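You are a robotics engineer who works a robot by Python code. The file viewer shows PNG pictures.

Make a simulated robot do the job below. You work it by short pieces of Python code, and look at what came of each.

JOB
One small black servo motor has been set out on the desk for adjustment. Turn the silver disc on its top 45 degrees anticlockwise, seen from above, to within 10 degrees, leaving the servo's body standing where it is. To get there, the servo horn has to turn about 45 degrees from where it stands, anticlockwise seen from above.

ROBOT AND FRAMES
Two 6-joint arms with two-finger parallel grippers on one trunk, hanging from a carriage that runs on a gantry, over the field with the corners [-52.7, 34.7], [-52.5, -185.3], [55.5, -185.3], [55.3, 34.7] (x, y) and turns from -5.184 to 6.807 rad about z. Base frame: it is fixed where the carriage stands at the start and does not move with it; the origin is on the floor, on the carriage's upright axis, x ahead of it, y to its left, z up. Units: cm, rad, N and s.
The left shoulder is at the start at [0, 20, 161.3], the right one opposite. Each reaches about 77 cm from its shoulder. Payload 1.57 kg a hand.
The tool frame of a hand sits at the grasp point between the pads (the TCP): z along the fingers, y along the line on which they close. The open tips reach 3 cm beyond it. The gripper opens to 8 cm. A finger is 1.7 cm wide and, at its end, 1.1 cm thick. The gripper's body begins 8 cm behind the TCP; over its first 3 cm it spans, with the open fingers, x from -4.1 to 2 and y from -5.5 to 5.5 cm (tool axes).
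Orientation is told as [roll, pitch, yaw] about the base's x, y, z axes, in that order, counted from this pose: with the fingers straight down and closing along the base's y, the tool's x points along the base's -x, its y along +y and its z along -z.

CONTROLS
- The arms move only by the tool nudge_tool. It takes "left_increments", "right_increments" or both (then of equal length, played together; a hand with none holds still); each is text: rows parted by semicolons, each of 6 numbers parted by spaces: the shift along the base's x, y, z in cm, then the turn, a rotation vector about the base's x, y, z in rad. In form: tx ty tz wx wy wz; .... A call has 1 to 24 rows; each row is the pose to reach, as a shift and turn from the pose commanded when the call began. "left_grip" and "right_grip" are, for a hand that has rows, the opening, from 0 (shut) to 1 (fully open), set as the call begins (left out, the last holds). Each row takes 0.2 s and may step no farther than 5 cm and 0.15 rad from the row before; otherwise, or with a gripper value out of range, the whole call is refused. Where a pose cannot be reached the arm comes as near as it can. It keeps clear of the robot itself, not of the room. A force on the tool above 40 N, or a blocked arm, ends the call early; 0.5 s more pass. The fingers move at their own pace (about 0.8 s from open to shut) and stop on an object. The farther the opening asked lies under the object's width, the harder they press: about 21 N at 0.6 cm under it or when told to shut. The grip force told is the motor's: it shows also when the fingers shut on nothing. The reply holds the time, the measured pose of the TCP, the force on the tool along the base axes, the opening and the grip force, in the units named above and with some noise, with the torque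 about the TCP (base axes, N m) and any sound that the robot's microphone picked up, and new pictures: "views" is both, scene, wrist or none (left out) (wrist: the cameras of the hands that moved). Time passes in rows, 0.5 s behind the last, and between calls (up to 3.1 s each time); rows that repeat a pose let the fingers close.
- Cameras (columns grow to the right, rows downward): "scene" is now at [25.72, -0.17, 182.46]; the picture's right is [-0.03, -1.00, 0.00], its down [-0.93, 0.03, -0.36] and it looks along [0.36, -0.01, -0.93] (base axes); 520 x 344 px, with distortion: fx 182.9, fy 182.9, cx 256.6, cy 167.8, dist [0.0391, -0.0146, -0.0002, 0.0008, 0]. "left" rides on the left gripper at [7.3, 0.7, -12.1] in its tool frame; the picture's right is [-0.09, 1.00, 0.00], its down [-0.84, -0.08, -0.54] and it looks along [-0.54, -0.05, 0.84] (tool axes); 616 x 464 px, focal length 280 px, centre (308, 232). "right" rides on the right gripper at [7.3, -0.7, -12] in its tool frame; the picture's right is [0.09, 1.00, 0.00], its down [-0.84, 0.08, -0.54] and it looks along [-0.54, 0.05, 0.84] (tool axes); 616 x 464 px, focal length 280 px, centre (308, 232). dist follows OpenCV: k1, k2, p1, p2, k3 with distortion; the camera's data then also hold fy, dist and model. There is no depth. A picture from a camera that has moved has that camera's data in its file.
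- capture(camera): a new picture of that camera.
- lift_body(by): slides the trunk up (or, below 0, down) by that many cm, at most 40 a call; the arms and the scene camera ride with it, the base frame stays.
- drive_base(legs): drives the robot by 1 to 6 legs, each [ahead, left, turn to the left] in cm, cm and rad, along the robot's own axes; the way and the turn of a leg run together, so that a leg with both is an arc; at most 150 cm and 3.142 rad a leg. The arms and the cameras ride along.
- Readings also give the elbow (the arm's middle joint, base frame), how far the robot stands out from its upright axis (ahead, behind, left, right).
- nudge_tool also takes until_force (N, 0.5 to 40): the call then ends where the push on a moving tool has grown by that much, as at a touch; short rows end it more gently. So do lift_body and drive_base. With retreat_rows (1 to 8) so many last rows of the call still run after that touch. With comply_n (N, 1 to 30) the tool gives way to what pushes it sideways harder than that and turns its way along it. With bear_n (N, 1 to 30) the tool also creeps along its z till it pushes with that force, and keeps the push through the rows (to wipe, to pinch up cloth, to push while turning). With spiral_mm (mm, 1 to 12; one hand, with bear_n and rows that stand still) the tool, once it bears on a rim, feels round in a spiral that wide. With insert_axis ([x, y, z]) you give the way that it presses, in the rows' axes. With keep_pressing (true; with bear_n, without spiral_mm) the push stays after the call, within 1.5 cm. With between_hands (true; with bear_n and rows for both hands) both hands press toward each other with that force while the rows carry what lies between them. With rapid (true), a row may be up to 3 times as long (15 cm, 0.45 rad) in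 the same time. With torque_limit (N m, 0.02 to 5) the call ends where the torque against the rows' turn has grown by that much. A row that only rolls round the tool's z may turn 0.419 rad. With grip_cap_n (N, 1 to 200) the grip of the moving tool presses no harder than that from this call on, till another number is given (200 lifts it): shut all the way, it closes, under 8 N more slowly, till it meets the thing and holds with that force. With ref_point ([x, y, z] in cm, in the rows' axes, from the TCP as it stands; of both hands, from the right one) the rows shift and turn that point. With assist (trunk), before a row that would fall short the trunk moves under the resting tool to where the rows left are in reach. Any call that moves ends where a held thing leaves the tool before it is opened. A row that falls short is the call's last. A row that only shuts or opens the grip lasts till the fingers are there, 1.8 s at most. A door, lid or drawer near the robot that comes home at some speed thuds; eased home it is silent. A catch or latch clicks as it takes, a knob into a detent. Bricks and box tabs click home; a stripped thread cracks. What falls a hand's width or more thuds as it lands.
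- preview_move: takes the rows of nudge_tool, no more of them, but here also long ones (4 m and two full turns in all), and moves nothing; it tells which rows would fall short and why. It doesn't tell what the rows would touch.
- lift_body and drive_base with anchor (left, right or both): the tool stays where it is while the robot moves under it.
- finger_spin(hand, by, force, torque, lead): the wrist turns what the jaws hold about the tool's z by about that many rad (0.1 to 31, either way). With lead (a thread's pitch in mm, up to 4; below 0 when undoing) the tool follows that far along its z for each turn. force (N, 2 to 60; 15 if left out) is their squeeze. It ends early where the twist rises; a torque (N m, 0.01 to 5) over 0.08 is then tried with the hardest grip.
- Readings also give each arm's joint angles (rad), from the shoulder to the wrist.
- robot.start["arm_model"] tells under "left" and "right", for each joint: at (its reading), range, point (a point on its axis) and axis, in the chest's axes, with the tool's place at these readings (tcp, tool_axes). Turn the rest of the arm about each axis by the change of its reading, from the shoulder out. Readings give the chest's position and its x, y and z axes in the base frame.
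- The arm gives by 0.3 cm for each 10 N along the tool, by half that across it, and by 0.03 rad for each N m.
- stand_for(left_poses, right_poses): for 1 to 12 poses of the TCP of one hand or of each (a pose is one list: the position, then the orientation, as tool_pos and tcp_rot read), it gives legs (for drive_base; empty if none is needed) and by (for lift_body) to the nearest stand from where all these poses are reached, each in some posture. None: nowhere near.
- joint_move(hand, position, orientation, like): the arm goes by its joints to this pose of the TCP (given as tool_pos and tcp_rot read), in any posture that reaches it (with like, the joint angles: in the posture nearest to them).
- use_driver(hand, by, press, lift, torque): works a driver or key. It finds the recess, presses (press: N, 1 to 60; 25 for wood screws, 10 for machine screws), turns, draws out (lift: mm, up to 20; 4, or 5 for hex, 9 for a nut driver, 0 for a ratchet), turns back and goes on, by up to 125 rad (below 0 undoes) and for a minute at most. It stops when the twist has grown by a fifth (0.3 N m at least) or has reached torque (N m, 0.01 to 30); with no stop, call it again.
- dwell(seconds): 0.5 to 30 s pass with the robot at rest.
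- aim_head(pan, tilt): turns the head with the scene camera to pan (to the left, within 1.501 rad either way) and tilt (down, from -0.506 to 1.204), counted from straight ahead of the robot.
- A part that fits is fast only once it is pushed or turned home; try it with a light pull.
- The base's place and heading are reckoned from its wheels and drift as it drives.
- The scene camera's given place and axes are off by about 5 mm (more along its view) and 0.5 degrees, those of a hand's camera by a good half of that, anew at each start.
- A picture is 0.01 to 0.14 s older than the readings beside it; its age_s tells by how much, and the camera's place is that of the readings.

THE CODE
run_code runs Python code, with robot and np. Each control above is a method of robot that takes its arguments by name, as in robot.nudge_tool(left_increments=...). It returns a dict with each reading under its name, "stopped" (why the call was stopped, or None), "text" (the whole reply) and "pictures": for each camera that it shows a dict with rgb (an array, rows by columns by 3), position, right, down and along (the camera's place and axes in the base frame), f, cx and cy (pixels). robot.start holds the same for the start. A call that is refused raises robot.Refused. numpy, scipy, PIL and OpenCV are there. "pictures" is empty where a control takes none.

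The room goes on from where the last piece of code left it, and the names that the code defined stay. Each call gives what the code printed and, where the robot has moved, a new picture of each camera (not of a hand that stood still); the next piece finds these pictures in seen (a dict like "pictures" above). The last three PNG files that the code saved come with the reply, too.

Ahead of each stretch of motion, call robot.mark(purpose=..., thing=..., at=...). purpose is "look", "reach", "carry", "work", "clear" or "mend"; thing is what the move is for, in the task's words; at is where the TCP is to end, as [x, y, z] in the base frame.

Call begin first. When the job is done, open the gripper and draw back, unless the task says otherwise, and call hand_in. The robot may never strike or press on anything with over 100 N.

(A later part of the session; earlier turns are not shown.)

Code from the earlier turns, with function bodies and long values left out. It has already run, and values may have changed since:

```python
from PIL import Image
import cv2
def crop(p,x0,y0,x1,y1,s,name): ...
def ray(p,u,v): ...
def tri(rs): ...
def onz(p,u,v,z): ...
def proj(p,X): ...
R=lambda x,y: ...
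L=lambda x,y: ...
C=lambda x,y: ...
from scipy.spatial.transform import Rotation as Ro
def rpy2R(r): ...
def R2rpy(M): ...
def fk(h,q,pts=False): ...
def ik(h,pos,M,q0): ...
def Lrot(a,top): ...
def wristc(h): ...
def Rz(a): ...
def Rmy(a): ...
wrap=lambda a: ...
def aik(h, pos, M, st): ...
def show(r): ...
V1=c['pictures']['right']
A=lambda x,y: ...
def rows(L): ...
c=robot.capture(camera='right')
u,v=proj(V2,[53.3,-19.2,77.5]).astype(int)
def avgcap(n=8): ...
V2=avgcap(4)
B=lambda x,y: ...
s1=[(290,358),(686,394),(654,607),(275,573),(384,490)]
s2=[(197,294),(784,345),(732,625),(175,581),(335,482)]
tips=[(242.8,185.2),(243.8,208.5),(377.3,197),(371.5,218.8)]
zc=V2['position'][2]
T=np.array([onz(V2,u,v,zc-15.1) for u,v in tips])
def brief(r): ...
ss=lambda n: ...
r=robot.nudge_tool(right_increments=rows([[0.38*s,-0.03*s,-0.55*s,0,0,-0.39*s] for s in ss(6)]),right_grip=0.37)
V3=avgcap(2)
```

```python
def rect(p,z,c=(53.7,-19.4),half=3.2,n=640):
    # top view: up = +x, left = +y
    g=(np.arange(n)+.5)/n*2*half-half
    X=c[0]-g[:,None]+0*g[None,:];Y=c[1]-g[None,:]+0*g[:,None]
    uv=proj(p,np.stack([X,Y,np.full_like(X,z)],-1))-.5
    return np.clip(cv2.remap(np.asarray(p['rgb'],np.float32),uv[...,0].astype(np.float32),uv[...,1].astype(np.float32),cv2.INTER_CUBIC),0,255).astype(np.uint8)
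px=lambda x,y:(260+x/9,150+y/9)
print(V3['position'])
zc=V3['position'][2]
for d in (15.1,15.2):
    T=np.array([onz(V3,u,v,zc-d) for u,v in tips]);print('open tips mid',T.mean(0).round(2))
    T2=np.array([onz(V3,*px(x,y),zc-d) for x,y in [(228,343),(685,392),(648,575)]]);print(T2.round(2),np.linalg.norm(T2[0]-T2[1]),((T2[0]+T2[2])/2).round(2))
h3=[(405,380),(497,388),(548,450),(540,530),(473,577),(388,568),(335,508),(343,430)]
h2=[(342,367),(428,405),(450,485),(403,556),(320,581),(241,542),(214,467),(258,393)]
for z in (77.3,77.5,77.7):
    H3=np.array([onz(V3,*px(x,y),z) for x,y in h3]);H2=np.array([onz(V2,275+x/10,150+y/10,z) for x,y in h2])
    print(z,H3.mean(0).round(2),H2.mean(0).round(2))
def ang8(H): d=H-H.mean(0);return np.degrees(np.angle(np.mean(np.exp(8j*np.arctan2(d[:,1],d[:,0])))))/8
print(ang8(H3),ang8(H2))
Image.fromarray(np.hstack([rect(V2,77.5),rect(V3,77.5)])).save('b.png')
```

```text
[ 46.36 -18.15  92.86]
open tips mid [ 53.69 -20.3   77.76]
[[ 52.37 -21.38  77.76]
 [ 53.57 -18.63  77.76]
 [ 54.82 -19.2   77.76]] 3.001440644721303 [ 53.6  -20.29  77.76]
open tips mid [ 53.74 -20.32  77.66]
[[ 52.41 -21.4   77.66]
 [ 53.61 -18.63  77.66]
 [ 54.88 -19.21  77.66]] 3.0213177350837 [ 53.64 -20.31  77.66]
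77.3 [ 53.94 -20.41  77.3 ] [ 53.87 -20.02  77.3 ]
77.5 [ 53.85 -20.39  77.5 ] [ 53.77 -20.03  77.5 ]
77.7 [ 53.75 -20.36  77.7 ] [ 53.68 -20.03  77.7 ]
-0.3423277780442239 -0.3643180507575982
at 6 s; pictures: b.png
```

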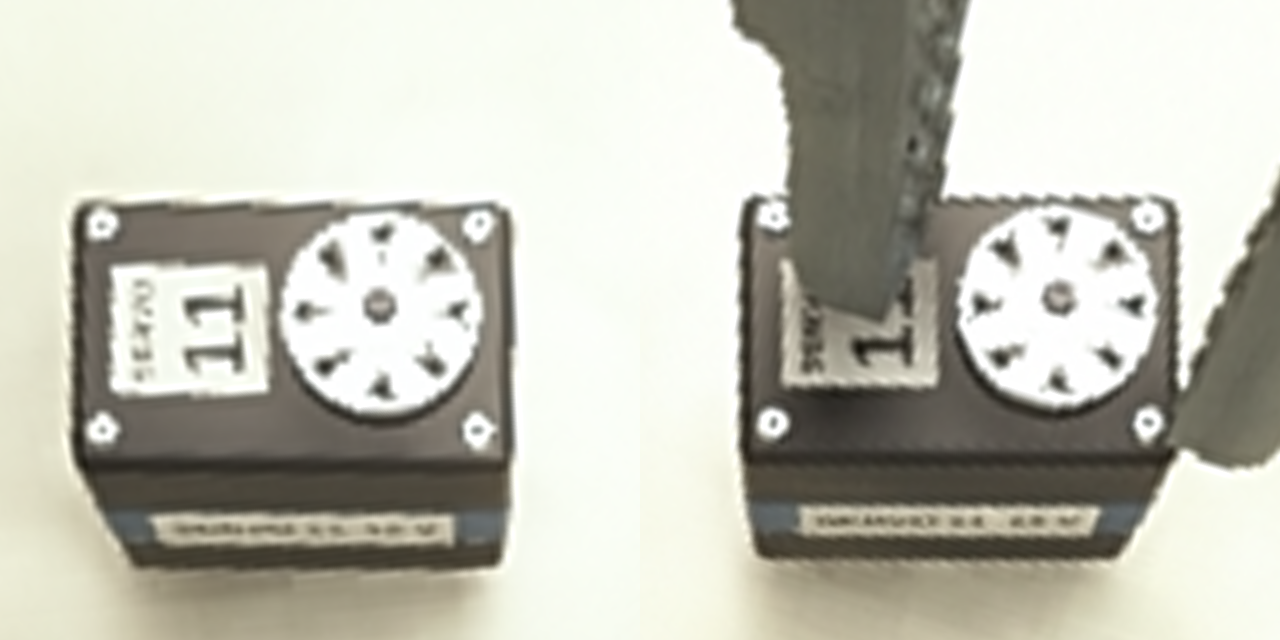

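```python
robot.mark(purpose='reach',thing='silver disc on the servo',at=[53.5,-20.27,80.2])
Ls=[[0.13*min(1,i/3),-0.07*min(1,i/3),-0.06*i,0,0,0] for i in range(1,19)]
r=robot.nudge_tool(right_increments=rows(Ls),until_force=3);brief(r)
V4=avgcap(2);print(V4['position']);crop(V4,260,150,370,240,9,'a.png')
```

```text
{'clock': 8.5, 'stopped': "stopped in row 9 (right hand): the force on the tool changed by as much as was asked; the commanded pose now lies on the row's line, as far along as the tool got", 'right_tool_pos': [53.52, -20.21, 80.36], 'right_tcp_rot': [0.001, 0.001, -0.388], 'right_contact_force': [0.2, 0.6, 0.1], 'right_wrist_torque': [0.02, -0.04, -0.01], 'right_opening': 2.88, 'right_gripper_force': 0.2, 'right_joint angles': [0.119, 0.209, 0.0, 0.658, 0.0, -0.867, 0.267], 'chest position': [28.54, 2.87, 149.59]}
  | right_contact_force: [0.2, 0.6, 0.1]
  | right_wrist_torque: [0.02, -0.04, -0.01]
  | right joints allow a turn about the tool's z of: [2.618, -3.142]
  | stopped in row 9 (right hand): the force on the tool changed by as much as was asked; the commanded pose now lies on the row's line, as far along as the tool got
[ 46.71 -18.02  92.37]
at 9 s; pictures: scene, right, a.png
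```

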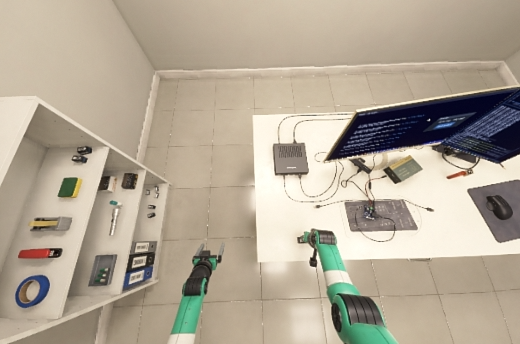

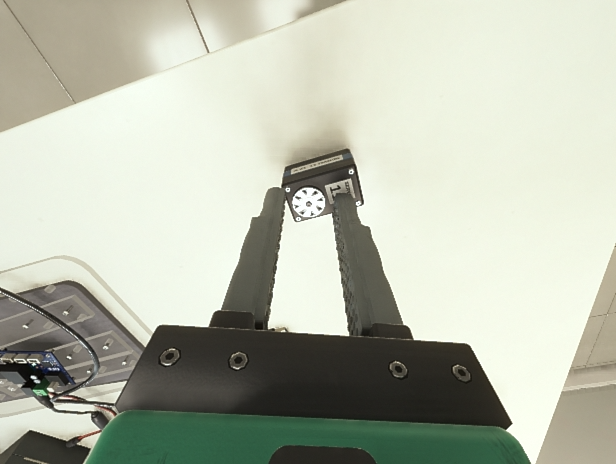

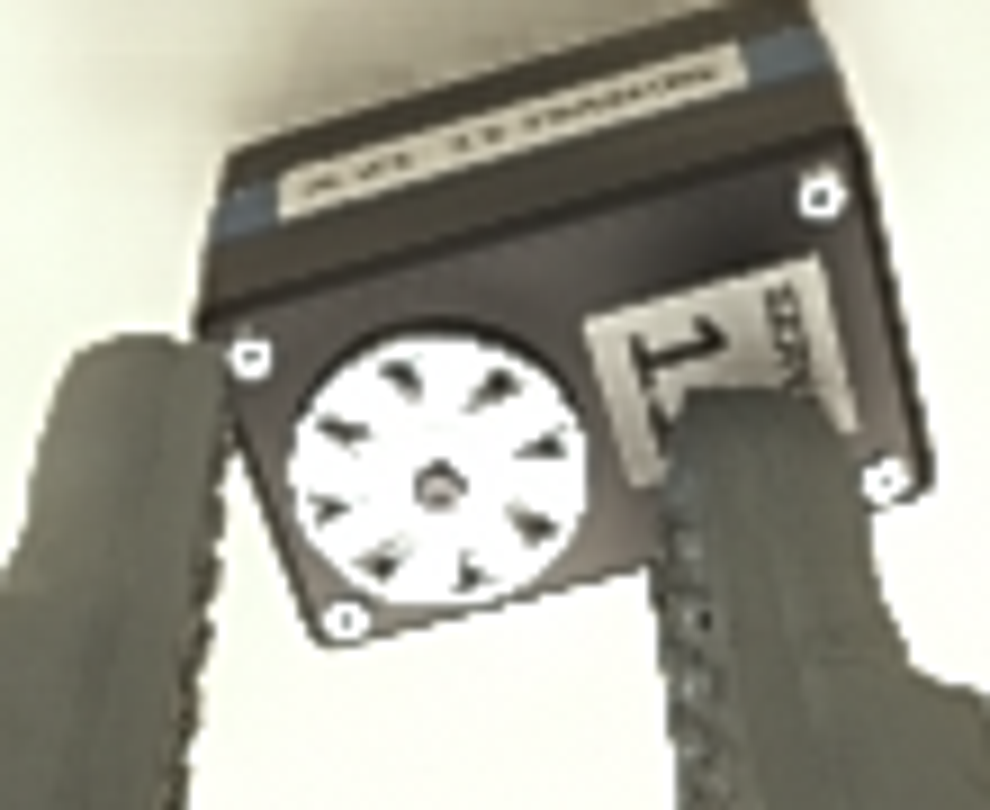

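```python
robot.mark(purpose='reach',thing='silver disc on the servo',at=[53.5,-20.27,80.4])
r=robot.nudge_tool(right_increments=rows([[-0.02,-0.05,0.05,0,0,0]]*4),right_grip=0.0,grip_cap_n=14);brief(r)
V5=avgcap(2);print(V5['position']);crop(V5,260,150,370,240,9,'a.png')
```

```text
{'clock': 10.1, 'stopped': None, 'right_tool_pos': [53.41, -20.37, 80.41], 'right_tcp_rot': [0.001, 0.001, -0.388], 'right_contact_force': [-0.5, 0.6, 0.7], 'right_wrist_torque': [-0.02, 0.02, -0.01], 'right_opening': 1.94, 'right_gripper_force': 12.7, 'right_joint angles': [0.124, 0.209, 0.0, 0.656, 0.0, -0.866, 0.264], 'chest position': [28.54, 2.87, 149.59]}
  | right_contact_force: [-0.5, 0.6, 0.7]
  | right_mean force: [0.24, 0.12, 0.13]
  | right_wrist_torque: [-0.02, 0.02, -0.01]
  | right joints allow a turn about the tool's z of: [2.618, -3.142]
[ 46.59 -18.13  92.38]
at 10 s; pictures: scene, right, a.png
```

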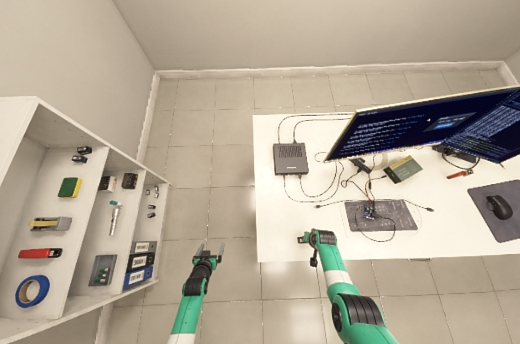

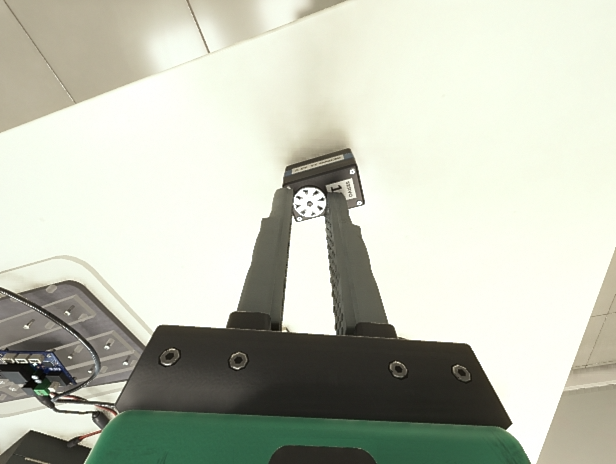

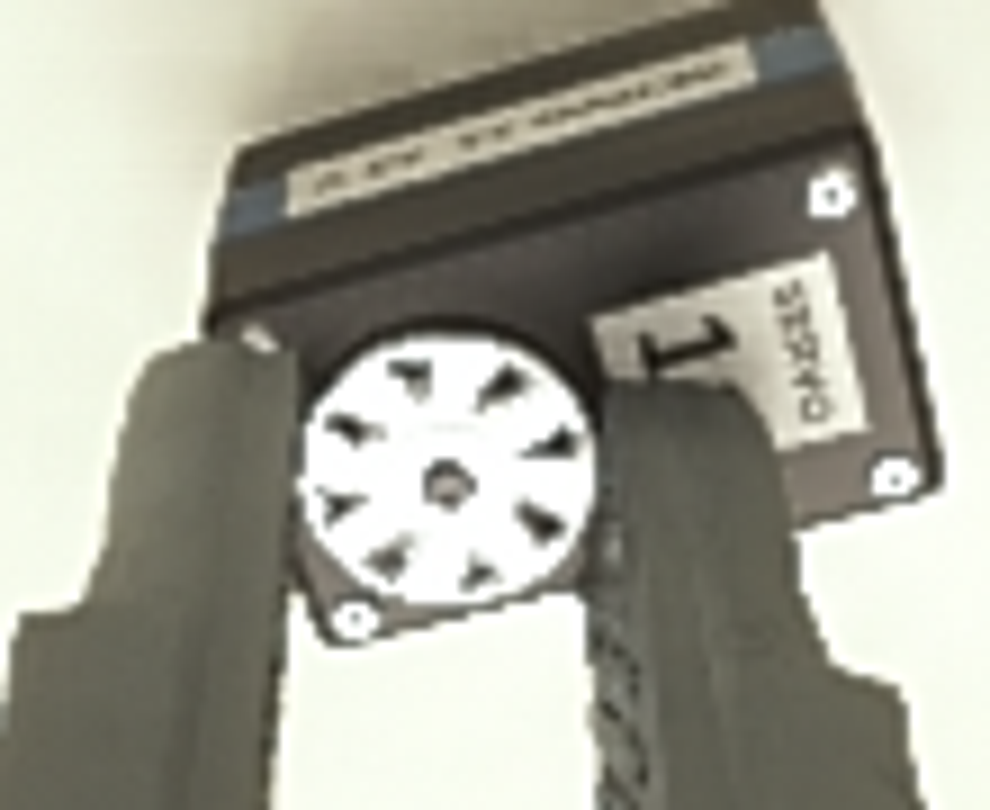

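```python
robot.mark(purpose='work',thing='silver disc on the servo',at=[53.48,-20.3,80.38])
r=robot.nudge_tool(right_increments=rows([[0,0,-0.03,0,0,0.225*s] for s in ss(5)]),torque_limit=0.3);brief(r)
V6=avgcap(2);print(V6['position']);crop(V6,260,150,370,240,9,'a.png')
Image.fromarray(np.hstack([rect(V5,77.5),rect(V6,77.5)])).save('b.png')
```

```text
{'clock': 11.4, 'stopped': None, 'right_tool_pos': [53.46, -20.35, 80.39], 'right_tcp_rot': [0.0, 0.001, -0.169], 'right_contact_force': [-0.5, -0.2, 0.1], 'right_wrist_torque': [-0.02, -0.02, -0.02], 'right_opening': 1.93, 'right_gripper_force': 12.5, 'right_joint angles': [0.124, 0.204, 0.0, 0.665, 0.0, -0.869, 0.044], 'chest position': [28.54, 2.87, 149.59]}
  | right_contact_force: [-0.5, -0.2, 0.1]
  | right_wrist_torque: [-0.02, -0.02, -0.02]
  | right joints allow a turn about the tool's z of: [2.967, -2.967]
[ 46.19 -19.75  92.52]
at 11 s; pictures: scene, right, a.png, b.png
```

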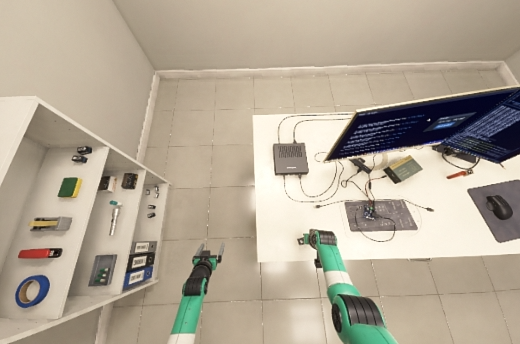

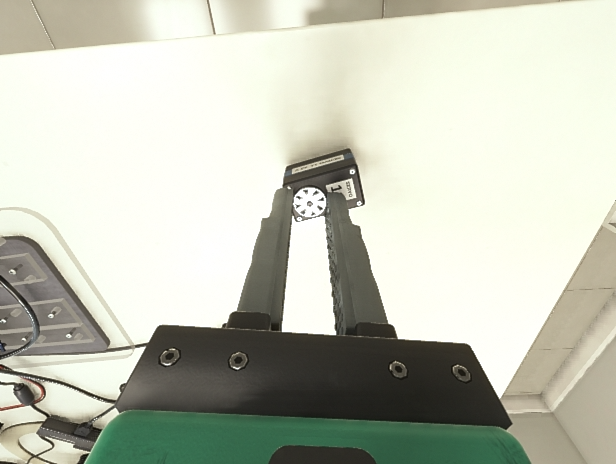

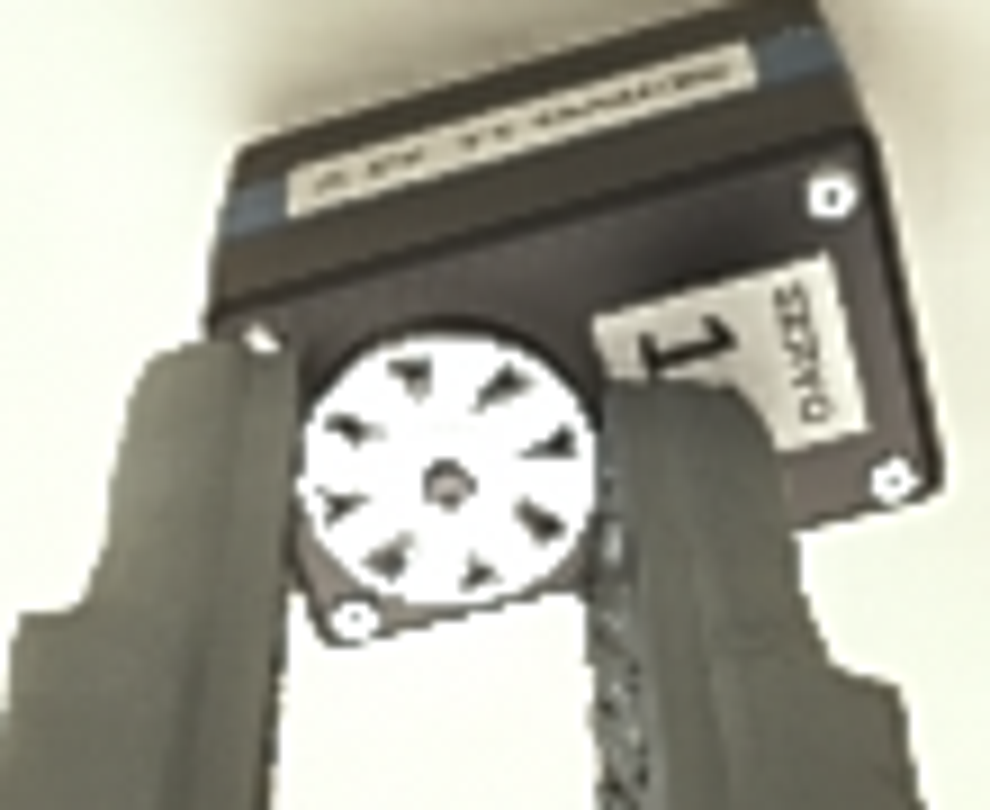

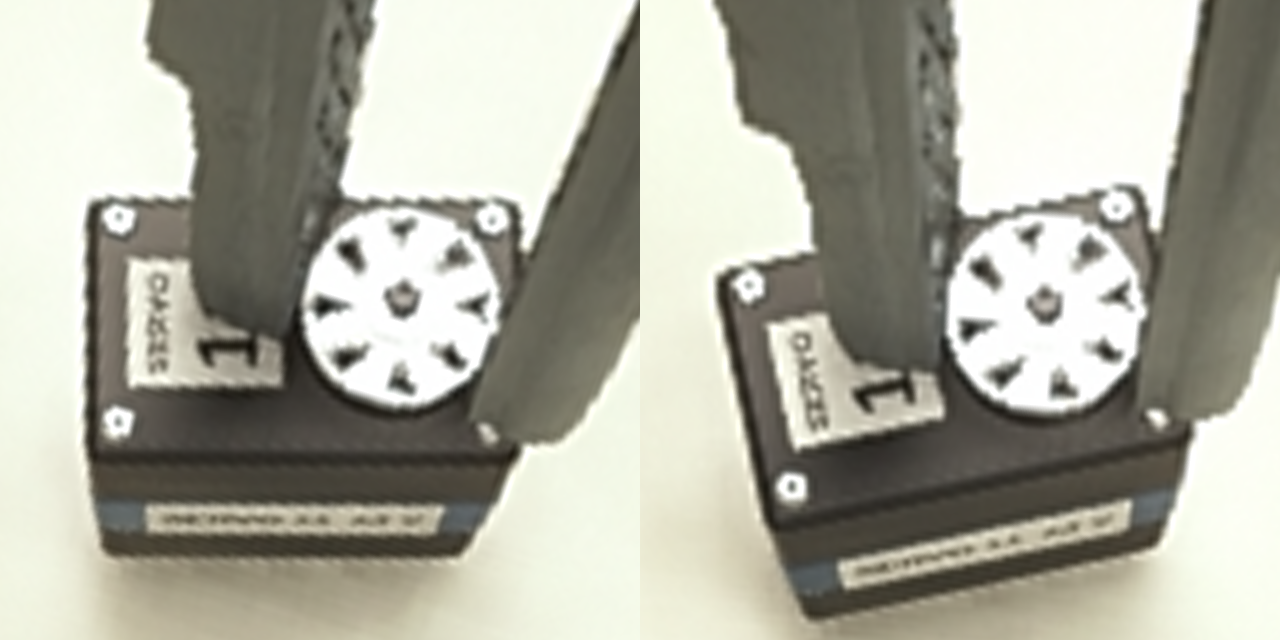

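```python
robot.mark(purpose='mend',thing="servo's body",at=[53.48,-20.3,80.38])
r=robot.nudge_tool(right_increments=rows([[0,0,0,0,0,-0.228*s] for s in ss(4)]),right_grip=0.0,grip_cap_n=200);brief(r)
V7=avgcap(3)
robot.mark(purpose='work',thing='silver disc on the servo',at=[53.48,-20.3,80.3])
r=robot.nudge_tool(right_increments=rows([[0,0,-d,0,0,0] for d in (0.08,0.16,0.24,0.28,0.28,0.28)]));brief(r)
V8=avgcap(3);crop(V8,260,150,370,240,9,'a.png')
Image.fromarray(np.hstack([rect(V7,77.5),rect(V8,77.5)])).save('b.png')
def shift(a,b,box):
    x0,y0,x1,y1=box
    g=lambda p:np.asarray(p['rgb'],np.float32).mean(2)
    m=np.zeros(g(a).shape,np.uint8);m[y0:y1,x0:x1]=255
    W=np.eye(2,3,dtype=np.float32)
    _,W=cv2.findTransformECC(g(a),g(b),W,cv2.MOTION_TRANSLATION,(3,100,1e-6),m,1)
    return W[:,2].round(2)
for p in (V6,V7,V8): print(shift(V5,p,(296,188,323,216)),shift(V5,p,(285,150,362,185)))
```

```text
{'clock': 12.8, 'stopped': None, 'right_tool_pos': [53.61, -20.18, 80.42], 'right_tcp_rot': [0.0, 0.001, -0.393], 'right_contact_force': [-0.9, -0.7, 0.3], 'right_wrist_torque': [-0.02, -0.01, -0.02], 'right_opening': 1.92, 'right_gripper_force': 21.4, 'right_joint angles': [0.12, 0.208, 0.0, 0.66, 0.0, -0.867, 0.271], 'chest position': [28.54, 2.87, 149.59]}
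  | right_contact_force: [-0.9, -0.7, 0.3]
  | right_wrist_torque: [-0.02, -0.01, -0.02]
  | right joints allow a turn about the tool's z of: [2.618, -3.142]
{'clock': 14.1, 'stopped': None, 'right_tool_pos': [53.6, -20.19, 80.42], 'right_tcp_rot': [-0.001, 0.004, -0.391], 'right_contact_force': [-5.3, 1.6, 17.8], 'right_wrist_torque': [0.02, 0.09, 0.01], 'right_opening': 1.92, 'right_gripper_force': 21.0, 'right_joint angles': [0.122, 0.215, 0.0, 0.648, 0.002, -0.866, 0.267], 'chest position': [28.51, 2.86, 149.61]}
  | right_contact_force: [-5.3, 1.6, 17.8]
  | right_mean force: [-4.31, 2.41, 16.68]
  | right_wrist_torque: [0.02, 0.09, 0.01]
  | right joints allow a turn about the tool's z of: [2.618, -3.142]
[-0.03 -0.02] [0.3  0.02]
[0.02 0.02] [0. 0.]
[ 0.05 -0.03] [0.02 0.04]
at 14 s; pictures: scene, right, a.png, b.png
```

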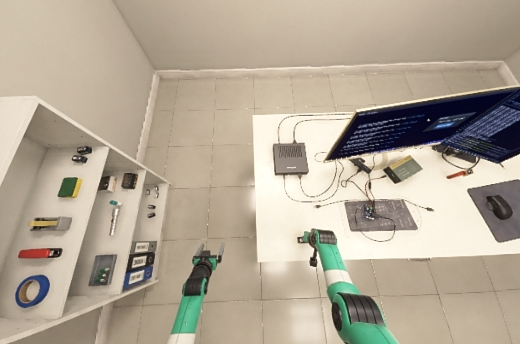

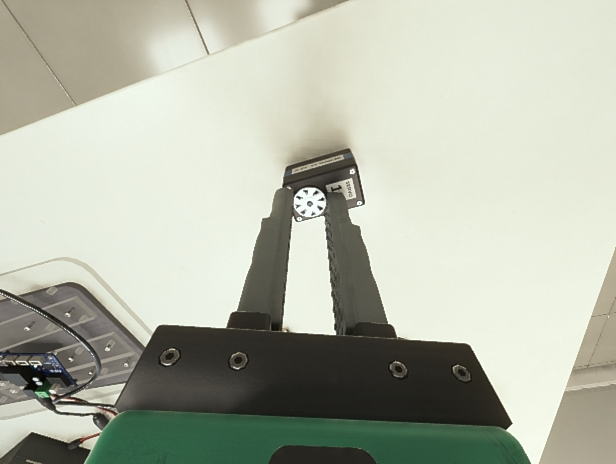

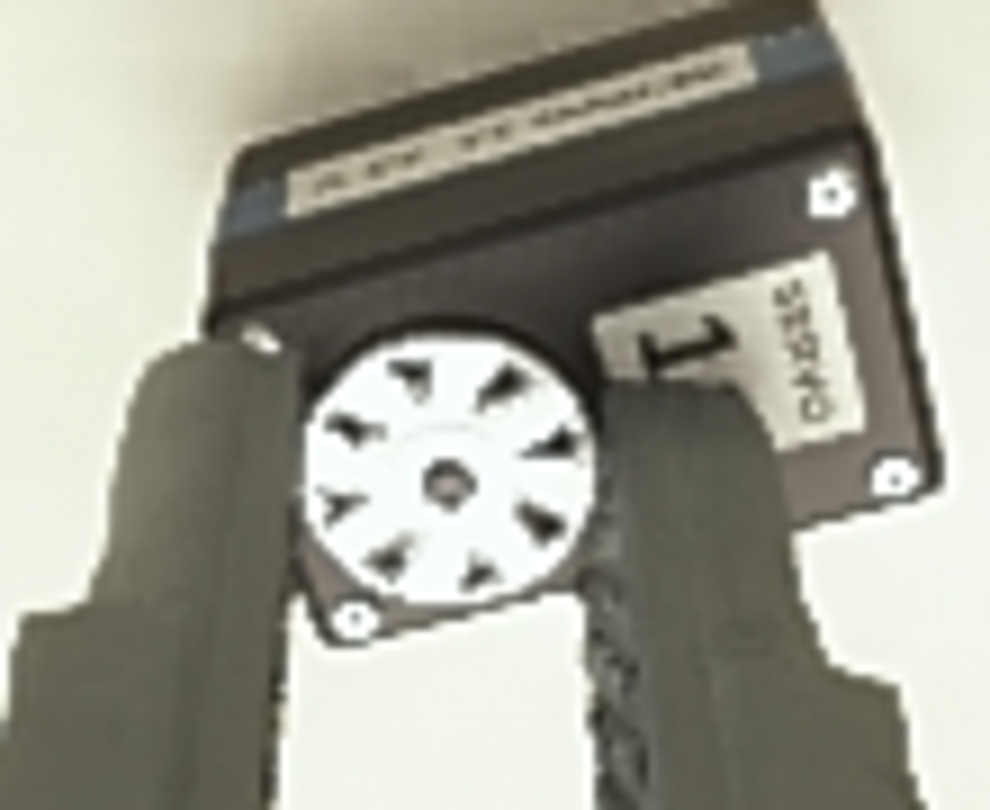

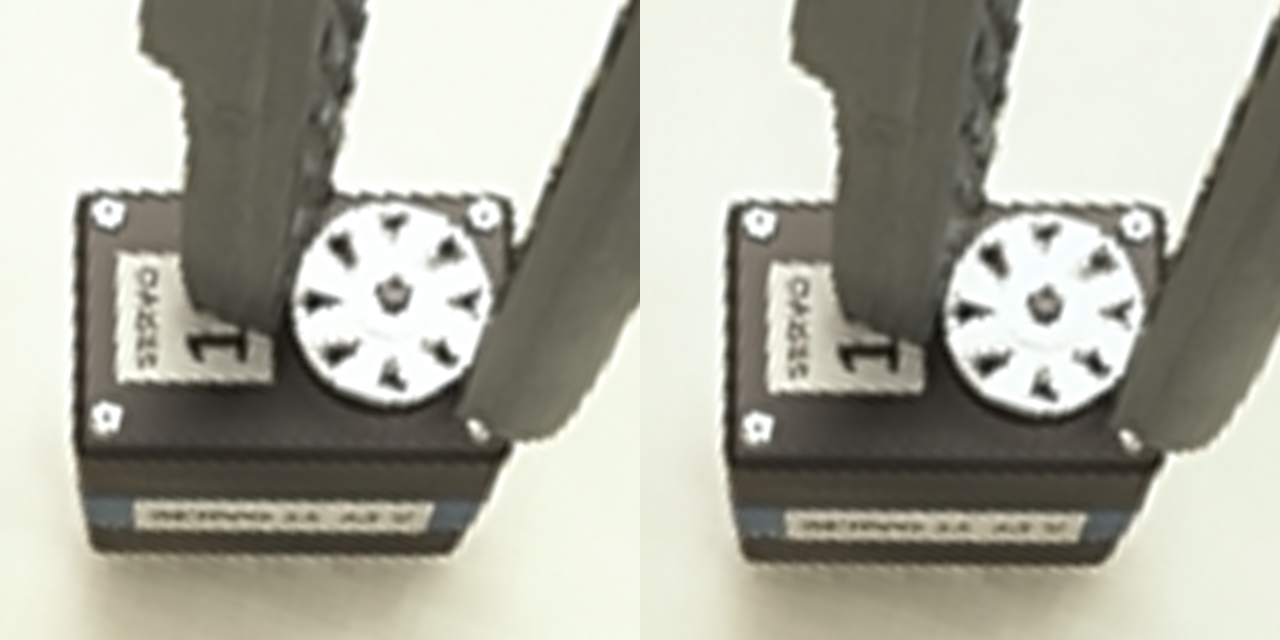

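```python
robot.mark(purpose='work',thing='silver disc on the servo',at=[53.48,-20.25,80.4])
r=robot.nudge_tool(right_increments=rows([[-0.06,0.035,0.03,0,0,0.16*s] for s in ss(5)]),torque_limit=0.35);brief(r)
V9=avgcap(3);crop(V9,260,150,370,240,9,'a.png')
Image.fromarray(np.hstack([rect(V8,77.5),rect(V9,77.5)])).save('b.png')
print(shift(V5,V9,(296,188,323,216)))
```

```text
{'clock': 15.4, 'stopped': None, 'right_tool_pos': [53.62, -20.39, 80.42], 'right_tcp_rot': [0.003, 0.002, -0.244], 'right_contact_force': [-1.4, -0.2, 13.8], 'right_wrist_torque': [-0.01, 0.04, -0.13], 'right_opening': 1.92, 'right_gripper_force': 21.3, 'right_joint angles': [0.124, 0.22, 0.0, 0.639, 0.002, -0.86, 0.117], 'chest position': [28.56, 2.84, 149.59]}
  | right_contact_force: [-1.4, -0.2, 13.8]
  | right_wrist_torque: [-0.01, 0.04, -0.13]
  | right joints allow a turn about the tool's z of: [2.793, -3.142]
[ 0.03 -0.02]
at 15 s; pictures: scene, right, a.png, b.png
```

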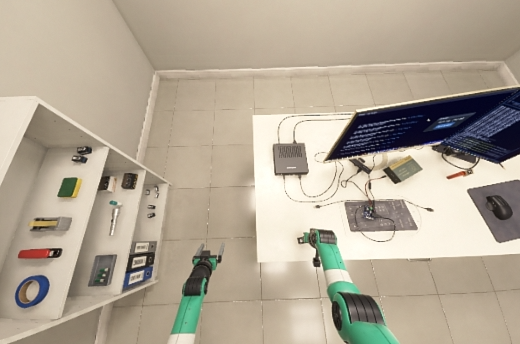

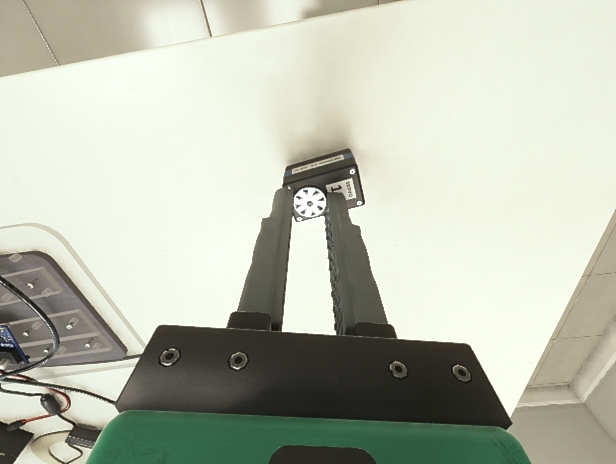

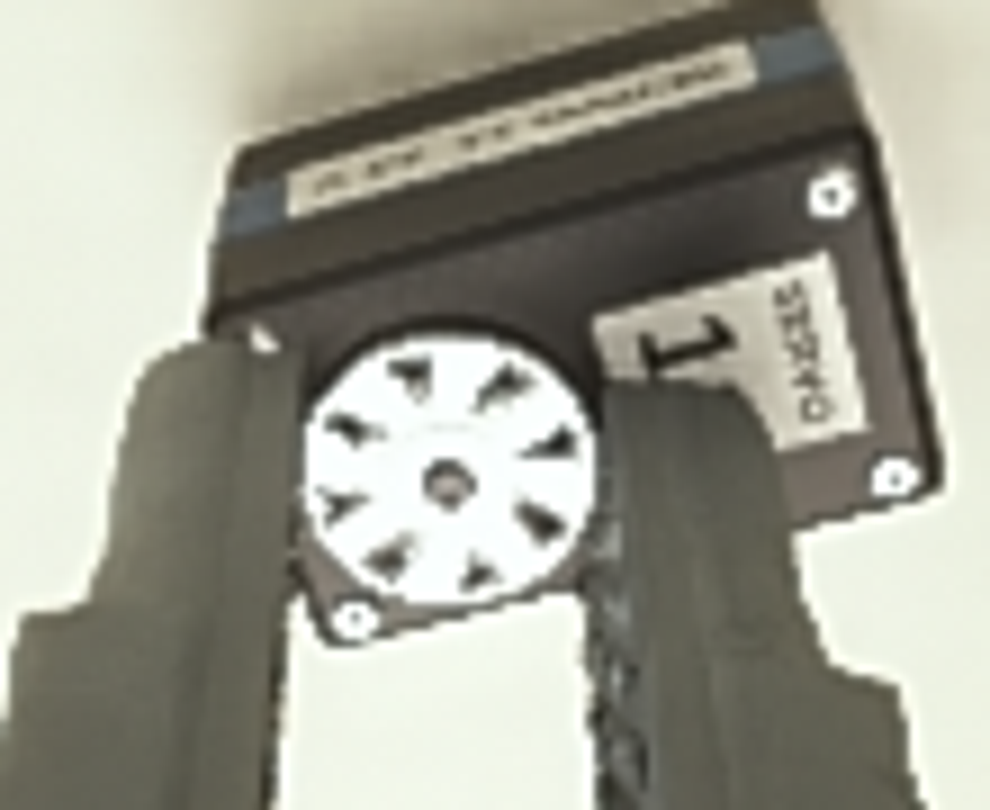

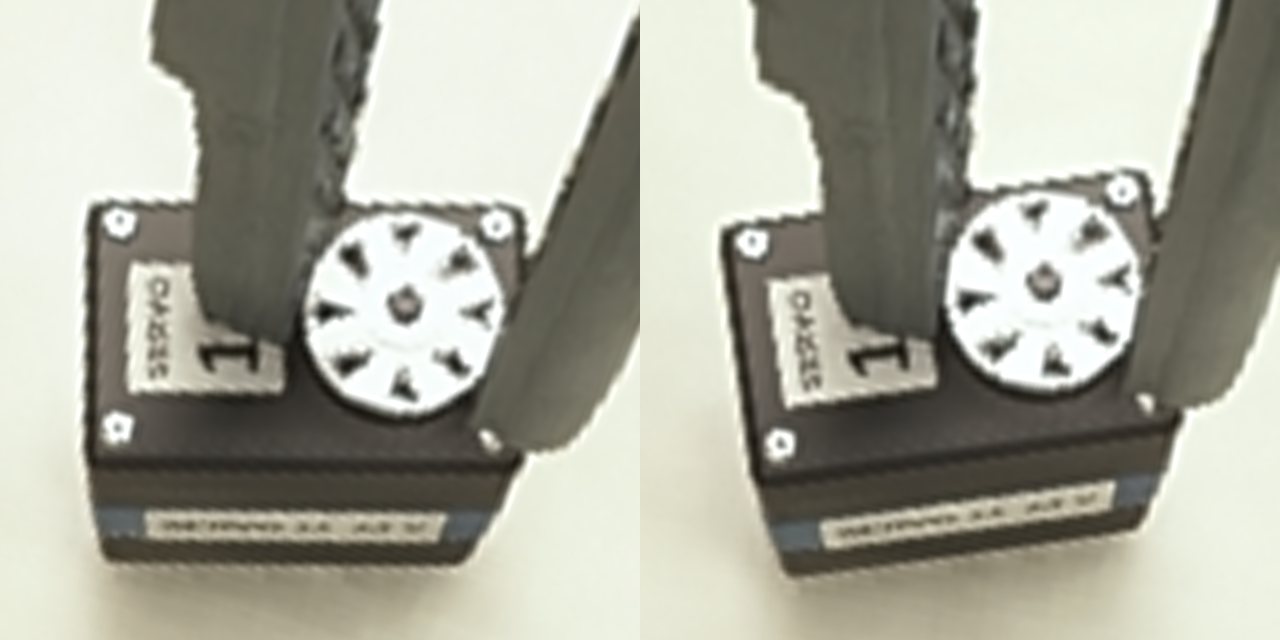

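```python
HC=np.array([53.53,-20.28,80.4])
for adeg in (40,43,46,50):
    ML=Lrot(np.radians(adeg),False); LT=np.array([53.53,-18.35,75.8])-3*ML[:,2]
    WL=LT-22.5*ML[:,2];res=[]
    for cz in np.arange(144,150,.2):
      for rl in (6,7,8,9,10):
        for ph in np.radians(np.arange(90,200,15)):
          SL=WL[:2]+rl*np.array([np.cos(ph),np.sin(ph)])
          for hd in np.arange(-1.0,0,.01):
            c=SL-19.96*np.array([-np.sin(hd),np.cos(hd)]);SR=2*c-SL
            d=np.hypot(np.linalg.norm(SR-HC[:2]),cz-102.9);dl=np.hypot(rl,cz-WL[2])
            if not(52.8<d<53.9 and dl<53.9): continue
            st=[c[0],c[1],hd,cz]
            sr=aik('right',HC,rpy2R([0,0,0]),st);sl=aik('left',LT,ML,st)
            if sr[0][0]<0 or sl[0][0]<0.1: continue
            res.append((min(54.1-d,54.1-dl,sr[0][0]*18)+0.02*rl,st,rl,np.degrees(ph),d,dl,sr[0][1],sl[0][1]))
    res.sort(key=lambda t:-t[0]);print(adeg,WL.round(1))
    for t in res[:4]: print('  ',round(t[0],2),np.round(t[1],2),t[2],round(t[3]),round(t[4],2),round(t[5],2),t[6].round(2),t[7].round(2))
sc=seen['scene'];crop(sc,170,215,370,344,5,'a.png')
```

```text
40 [53.5 -2.  95.3]
   0.97 [ 41.46 -22.46  -0.32 148.2 ] 6 195 53.25 53.21 [-1.18  0.28  0.    0.64 -0.   -0.91  0.86] [ 0.58 -0.17  0.    0.64 -2.25  0.92  0.59]
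   0.97 [ 39.25 -20.91  -0.32 148.  ] 8 180 53.29 53.27 [-1.08  0.29  0.    0.63 -0.   -0.91  0.76] [ 0.32 -0.13  0.    0.63 -2.09  0.84  0.71]
   0.97 [ 39.23 -18.46  -0.44 148.2 ] 6 165 53.25 53.21 [-1.06  0.28  0.    0.63 -0.   -0.91  0.62] [ 0.18 -0.17  0.    0.64 -1.89  0.71  0.74]
   0.97 [ 38.76 -16.48  -0.5  148.2 ] 6 150 53.22 53.21 [-1.01  0.27  0.    0.64 -0.   -0.91  0.51] [-0.02 -0.17  0.    0.64 -1.69  0.59  0.78]
43 [53.5 -1.  94.4]
   0.81 [ 36.82 -12.14  -0.63 147.4 ] 7 135 53.43 53.41 [-0.9   0.32  0.    0.6  -0.   -0.92  0.27] [-0.16 -0.13  0.    0.6  -1.37  0.51  0.71]
   0.79 [ 37.02 -16.57  -0.51 147.4 ] 7 165 53.45 53.41 [-0.99  0.33  0.    0.59 -0.   -0.92  0.48] [ 0.25 -0.13  0.    0.6  -1.83  0.75  0.7 ]
   0.79 [ 37.21 -12.61  -0.65 147.4 ] 6 135 53.43 53.29 [-0.93  0.32  0.    0.6  -0.   -0.92  0.28] [-0.14 -0.16  0.    0.63 -1.36  0.52  0.7 ]
   0.78 [ 37.52 -10.9   -0.71 147.4 ] 6 120 53.44 53.29 [-0.91  0.33  0.    0.6  -0.   -0.92  0.2 ] [-0.34 -0.16  0.    0.63 -1.04  0.41  0.6 ]
46 [53.5 -0.  93.5]
   0.63 [ 35.66 -14.78  -0.59 146.6 ] 7 165 53.59 53.55 [-0.96  0.37  0.    0.56 -0.   -0.93  0.37] [ 0.33 -0.12  0.    0.57 -1.76  0.79  0.64]
   0.63 [ 35.55 -12.52  -0.64 146.6 ] 7 150 53.59 53.55 [-0.91  0.37  0.    0.56 -0.   -0.93  0.27] [ 0.12 -0.12  0.    0.57 -1.54  0.67  0.65]
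   0.62 [ 34.47 -11.98  -0.6  146.4 ] 9 150 53.66 53.65 [-0.86  0.39  0.    0.54 -0.   -0.93  0.26] [ 0.08 -0.07  0.    0.55 -1.57  0.67  0.69]
   0.62 [ 35.94 -12.65  -0.67 146.6 ] 6 150 53.6 53.42 [-0.93  0.37  0.    0.56 -0.   -0.93  0.26] [ 0.15 -0.15  0.    0.6  -1.54  0.67  0.65]
50 [53.5  1.2 92.2]
   0.44 [ 35.11  -8.62  -0.79 145.6 ] 6 135 53.78 53.74 [-0.86  0.43  0.    0.51 -0.   -0.94  0.07] [ 0.   -0.12  0.    0.52 -1.15  0.64  0.49]
   0.44 [ 33.08 -12.61  -0.63 145.2 ] 9 165 53.84 53.77 [-0.89  0.45  0.    0.49 -0.   -0.94  0.26] [ 0.37 -0.06  0.    0.51 -1.71  0.84  0.61]
   0.44 [ 34.23 -18.06  -0.56 145.2 ] 9 195 53.84 53.77 [-1.02  0.45  0.    0.49 -0.   -0.94  0.46] [ 0.82 -0.06  0.    0.51 -2.13  1.06  0.51]
   0.43 [ 33.71  -7.19  -0.74 145.2 ] 9 135 53.85 53.77 [-0.79  0.45  0.    0.49 -0.   -0.94  0.05] [-0.05 -0.06  0.    0.51 -1.21  0.62  0.57]
at 15 s; pictures: a.png
```

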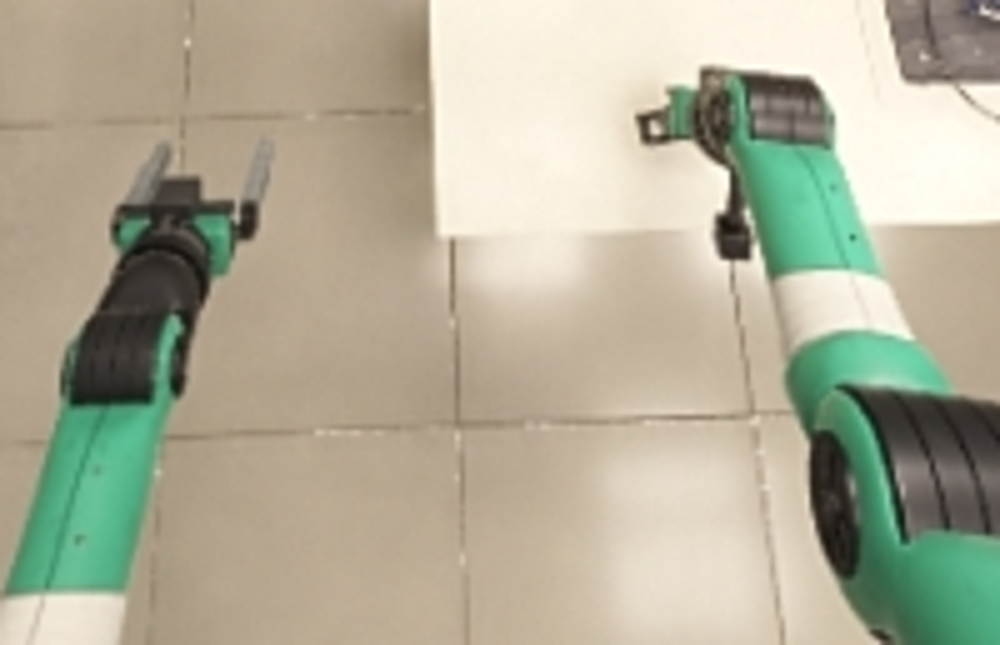

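```python
ML=Lrot(np.radians(44),False); LT=np.array([53.53,-18.35,75.8])-3*ML[:,2]
ST=np.array([36.4,-12.9,-0.62,147.1]);ST0=np.array([28.54,2.86,0.0,149.6])
print(aik('right',HC,rpy2R([0,0,0]),ST)[0],aik('left',LT,ML,ST)[0])
for d in (2,4,6,8): print(d,aik('left',LT-d*ML[:,2],ML,ST)[0][1].round(2))
# left pre-grasp as seen from the present stand
pre=LT-7*ML[:,2]
def rel(p,M,a,b):
    Rr=Rz(b[2]-a[2]);return Rr@(p-np.array([a[0],a[1],a[3]]))+np.array([b[0],b[1],b[3]]),Rr@M
p0,M0=rel(pre,ML,ST,ST0);print(p0,R2rpy(M0))
Lp=np.array(r['left_tool_pos']);LM=rpy2R(r['left_tcp_rot']);print(Lp)
w=Ro.from_matrix(M0@LM.T).as_rotvec();print(w,np.linalg.norm(w))
n=13
Lrows=[list((p0-Lp)*s)+list(w*s) for s in ss(n)]
for row in Lrows: print([ (round(m,2),q.round(2).tolist()) for m,q in aik('left',Lp+row[:3],Ro.from_rotvec(row[3:]).as_matrix()@LM,ST0) if m>0])
RM=Ro.from_rotvec([0,-.25,0]).as_matrix()@rpy2R([0,0,-.39])
for s in np.linspace(0,1,6):
    st=ST0+(ST-ST0)*s;st[3]=149.6;print(aik('right',HC+[0,0,4],RM,st)[0][1].round(2))
print(robot.preview_move(left_increments=rows(Lrows))['text'])
```

```text
(np.float64(0.029758841941412983), array([-0.91931899,  0.33831953,  0.        ,  0.59185163, -0.        ,
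       -0.93017116,  0.29931899])) (np.float64(0.570341600254157), array([-0.00376089, -0.13682207,  0.        ,  0.6052516 , -1.50480076,
        0.60052493,  0.70564391]))
2 [ 0.18 -0.25  0.    0.85 -1.82  0.71  0.9 ]
4 [ 0.41 -0.33  0.    1.01 -2.04  0.86  0.95]
6 [ 0.65 -0.39  0.    1.15 -2.21  1.04  0.93]
8 [ 0.9  -0.43  0.    1.26 -2.35  1.22  0.86]
[41.61217021 14.03116954 85.493398  ] [-1.66533454e-16 -7.67944871e-01 -9.50796327e-01]
[51.53 22.73 81.15]
[-0.12635627 -0.24668579 -0.94238712] 0.9822999863983116
[(np.float64(0.64), [0.0, -0.21, 0.0, 1.04, 0.03, -0.32, -0.05])]
[(np.float64(0.64), [0.02, -0.23, 0.0, 1.06, 0.14, -0.32, -0.19])]
[(np.float64(0.64), [0.05, -0.26, 0.0, 1.09, 0.32, -0.32, -0.44]), (np.float64(0.04), [0.05, -0.26, 0.0, 1.09, -2.82, 0.32, 2.7])]
[(np.float64(0.62), [0.1, -0.29, 0.0, 1.12, 0.56, -0.34, -0.78]), (np.float64(0.28), [0.1, -0.29, 0.0, 1.12, -2.58, 0.34, 2.36])]
[(np.float64(0.56), [0.17, -0.33, 0.0, 1.14, 0.78, -0.4, -1.13]), (np.float64(0.5), [0.17, -0.33, 0.0, 1.14, -2.36, 0.4, 2.01])]
[(np.float64(0.65), [0.27, -0.36, 0.0, 1.17, -2.21, 0.51, 1.7]), (np.float64(0.45), [0.27, -0.36, 0.0, 1.17, 0.93, -0.51, -1.44])]
[(np.float64(0.71), [0.39, -0.38, 0.0, 1.18, -2.16, 0.64, 1.46]), (np.float64(0.32), [0.39, -0.38, 0.0, 1.18, 0.98, -0.64, -1.68])]
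[(np.float64(0.7), [0.52, -0.39, 0.0, 1.19, -2.16, 0.79, 1.27]), (np.float64(0.17), [0.52, -0.39, 0.0, 1.19, 0.98, -0.79, -1.87])]
[(np.float64(0.67), [0.62, -0.4, 0.0, 1.2, -2.19, 0.91, 1.13]), (np.float64(0.05), [0.62, -0.4, 0.0, 1.2, 0.95, -0.91, -2.01])]
[(np.float64(0.63), [0.7, -0.4, 0.0, 1.2, -2.23, 1.01, 1.02])]
[(np.float64(0.6), [0.75, -0.41, 0.0, 1.2, -2.26, 1.08, 0.95])]
[(np.float64(0.59), [0.77, -0.41, 0.0, 1.21, -2.28, 1.12, 0.91])]
[(np.float64(0.58), [0.78, -0.41, 0.0, 1.21, -2.28, 1.13, 0.9])]
[ 0.16 -0.12  0.    1.25  0.05 -0.89  0.2 ]
[-0.12 -0.1   0.    1.23  0.   -0.89  0.38]
[-0.37 -0.06  0.    1.2  -0.04 -0.89  0.53]
[-0.59 -0.02  0.    1.15 -0.07 -0.89  0.65]
[-0.8   0.02  0.    1.1  -0.09 -0.89  0.74]
[-0.99  0.06  0.    1.05 -0.11 -0.88  0.82]
left hand would fall short: row 10, 11, 12, 13 (row 10: joint 5 at its end (1 is at the shoulder); short by 0.6 cm and 0.035 rad; another posture of the arm reaches the last pose; with assist the robot looks for a place from which the rows are in reach)
at 15 s; pictures: scene
```

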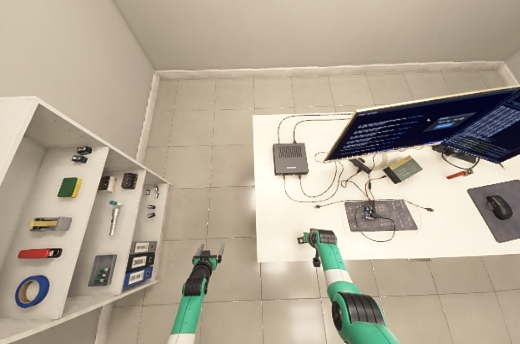

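```python
neg=lambda s:[q.round(2).tolist() for m,q in s if q[5]<0 and abs(q[0])<1.57]
for ST in (np.array([36.4,-12.9,-0.62,147.1]),np.array([36.1,-10.4,-0.66,147.0]),np.array([36.5,-9.6,-0.71,147.0])):
    print(ST,neg(aik('right',HC,rpy2R([0,0,0]),ST)),neg(aik('left',LT,ML,ST)))
    for off in ([0,3.5,3],[0,4.5,3],[0,5,2],[0,5,4]): print('  ',off,neg(aik('left',LT+off,ML,ST)))
```

```text
[ 36.4  -12.9   -0.62 147.1 ] [[-0.92, 0.34, 0.0, 0.59, -0.0, -0.93, 0.3]] [[-0.0, -0.14, 0.0, 0.61, 1.64, -0.6, -2.44]]
   [0, 3.5, 3] [[0.53, -0.34, 0.0, 1.03, 1.03, -0.94, -2.23]]
   [0, 4.5, 3] [[0.71, -0.34, 0.0, 1.03, 0.94, -1.03, -2.31]]
   [0, 5, 2] [[0.8, -0.29, 0.0, 0.92, 0.92, -1.04, -2.41]]
   [0, 5, 4] [[0.8, -0.37, 0.0, 1.12, 0.87, -1.11, -2.3]]
[ 36.1  -10.4   -0.66 147.  ] [[-0.86, 0.34, 0.0, 0.59, -0.0, -0.93, 0.2]] [[-0.2, -0.11, 0.0, 0.59, 1.85, -0.49, -2.44]]
   [0, 3.5, 3] [[0.21, -0.34, 0.0, 1.03, 1.22, -0.73, -2.09]]
   [0, 4.5, 3] [[0.38, -0.34, 0.0, 1.04, 1.13, -0.83, -2.15]]
   [0, 5, 2] [[0.47, -0.3, 0.0, 0.94, 1.13, -0.85, -2.26]]
   [0, 5, 4] [[0.47, -0.38, 0.0, 1.13, 1.05, -0.91, -2.13]]
[ 36.5   -9.6   -0.71 147.  ] [[-0.86, 0.35, 0.0, 0.57, -0.0, -0.92, 0.15]] [[-0.28, -0.13, 0.0, 0.61, 2.02, -0.43, -2.5]]
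   [0, 3.5, 3] [[0.12, -0.36, 0.0, 1.04, 1.3, -0.64, -2.07]]
   [0, 4.5, 3] [[0.32, -0.37, 0.0, 1.05, 1.21, -0.76, -2.14]]
   [0, 5, 2] [[0.43, -0.33, 0.0, 0.95, 1.2, -0.8, -2.25]]
   [0, 5, 4] [[0.43, -0.41, 0.0, 1.14, 1.11, -0.84, -2.11]]
at 15 s; pictures: none, as the robot has not moved
```

```python
ST=np.array([36.1,-10.4,-0.66,147.0])
robot.mark(purpose='mend',thing="servo's body",at=[53.53,-20.28,80.4])
r=robot.nudge_tool(right_increments=rows([[0.03,-0.02,0.14,0,0,-0.005],[0.06,-0.035,0.27,0,0,-0.012]]+[[0.06,-0.035,0.27,0,0,-0.012-0.148*s] for s in ss(4)]));brief(r)
V10=avgcap(2)
p0,M0=rel(LT+[0,4.5,3],ML,ST,ST0)
Lp=np.array([51.47,22.7,81.3]);w=Ro.from_matrix(M0@LM.T).as_rotvec()
Lrows=[list((p0-Lp)*s)+list(w*s) for s in ss(12)]
Rrows=[[0]*6]*4+[[0,0,4*s,0,-0.25*s,0] for s in ss(8)]
pv=robot.preview_move(left_increments=rows(Lrows),right_increments=rows(Rrows));print(pv['text'])
if 'short' not in pv['text']:
    robot.mark(purpose='reach',thing="servo's body",at=[float(x) for x in p0])
    r=robot.nudge_tool(left_increments=rows(Lrows),right_increments=rows(Rrows),right_grip=0.38,left_grip=0.62);show(r)
Image.fromarray(np.hstack([rect(V5,77.5),rect(V10,77.5)])).save('b.png')
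```

```text
{'clock': 16.8, 'stopped': None, 'right_tool_pos': [53.42, -20.3, 80.43], 'right_tcp_rot': [0.002, 0.001, -0.39], 'right_contact_force': [-0.1, 0.0, -0.1], 'right_wrist_torque': [0.01, -0.01, -0.01], 'right_opening': 1.92, 'right_gripper_force': 21.3, 'right_joint angles': [0.124, 0.208, 0.0, 0.661, 0.0, -0.869, 0.267], 'chest position': [28.54, 2.87, 149.59]}
  | right_contact_force: [-0.1, 0.0, -0.1]
  | right_wrist_torque: [0.01, -0.01, -0.01]
  | right joints allow a turn about the tool's z of: [2.618, -3.142]
every row is in reach
clock: 19.7
left_tool_pos: [43.19, 12.49, 83.56]
left_tcp_rot: [0.001, -0.767, -0.91]
left_contact_force: [-0.3, 0.3, -0.2]
left_wrist_torque: [0.02, -0.03, 0.0]
left_opening: 4.98
left_gripper_force: 0.1
left_joint angles: [0.393, -0.342, 0.0, 1.038, 1.127, -0.834, -2.159]
left_elbow: [21.78, 19.94, 119.77]
right_tool_pos: [53.54, -20.28, 84.35]
right_tcp_rot: [0.094, -0.229, -0.403]
right_contact_force: [0.5, -1.0, 0.6]
right_wrist_torque: [0.01, -0.03, 0.0]
right_opening: 2.98
right_gripper_force: 0.1
right_joint angles: [0.157, -0.115, 0.0, 1.25, 0.047, -0.89, 0.208]
right_elbow: [28.41, -17.15, 119.25]
left joints allow a turn about the tool's z of: [0.873, -5.061]
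right joints allow a turn about the tool's z of: [2.793, -3.142]
trunk travel left (down, up): [-49.5, 14.1]
robot x, y, heading: [28.67, 2.73, 0.001]
stands out: [28.6, 13.9, 28.2, 27.6]
chest position: [28.53, 2.87, 149.59]
chest axes: [[1.0, -0.0017, 0.0], [0.0017, 1.0, 0.0], [0.0, 0.0, 1.0]]
head pan, tilt: [-0.028, 1.201]
at 20 s; pictures: scene, right, left, b.png
```

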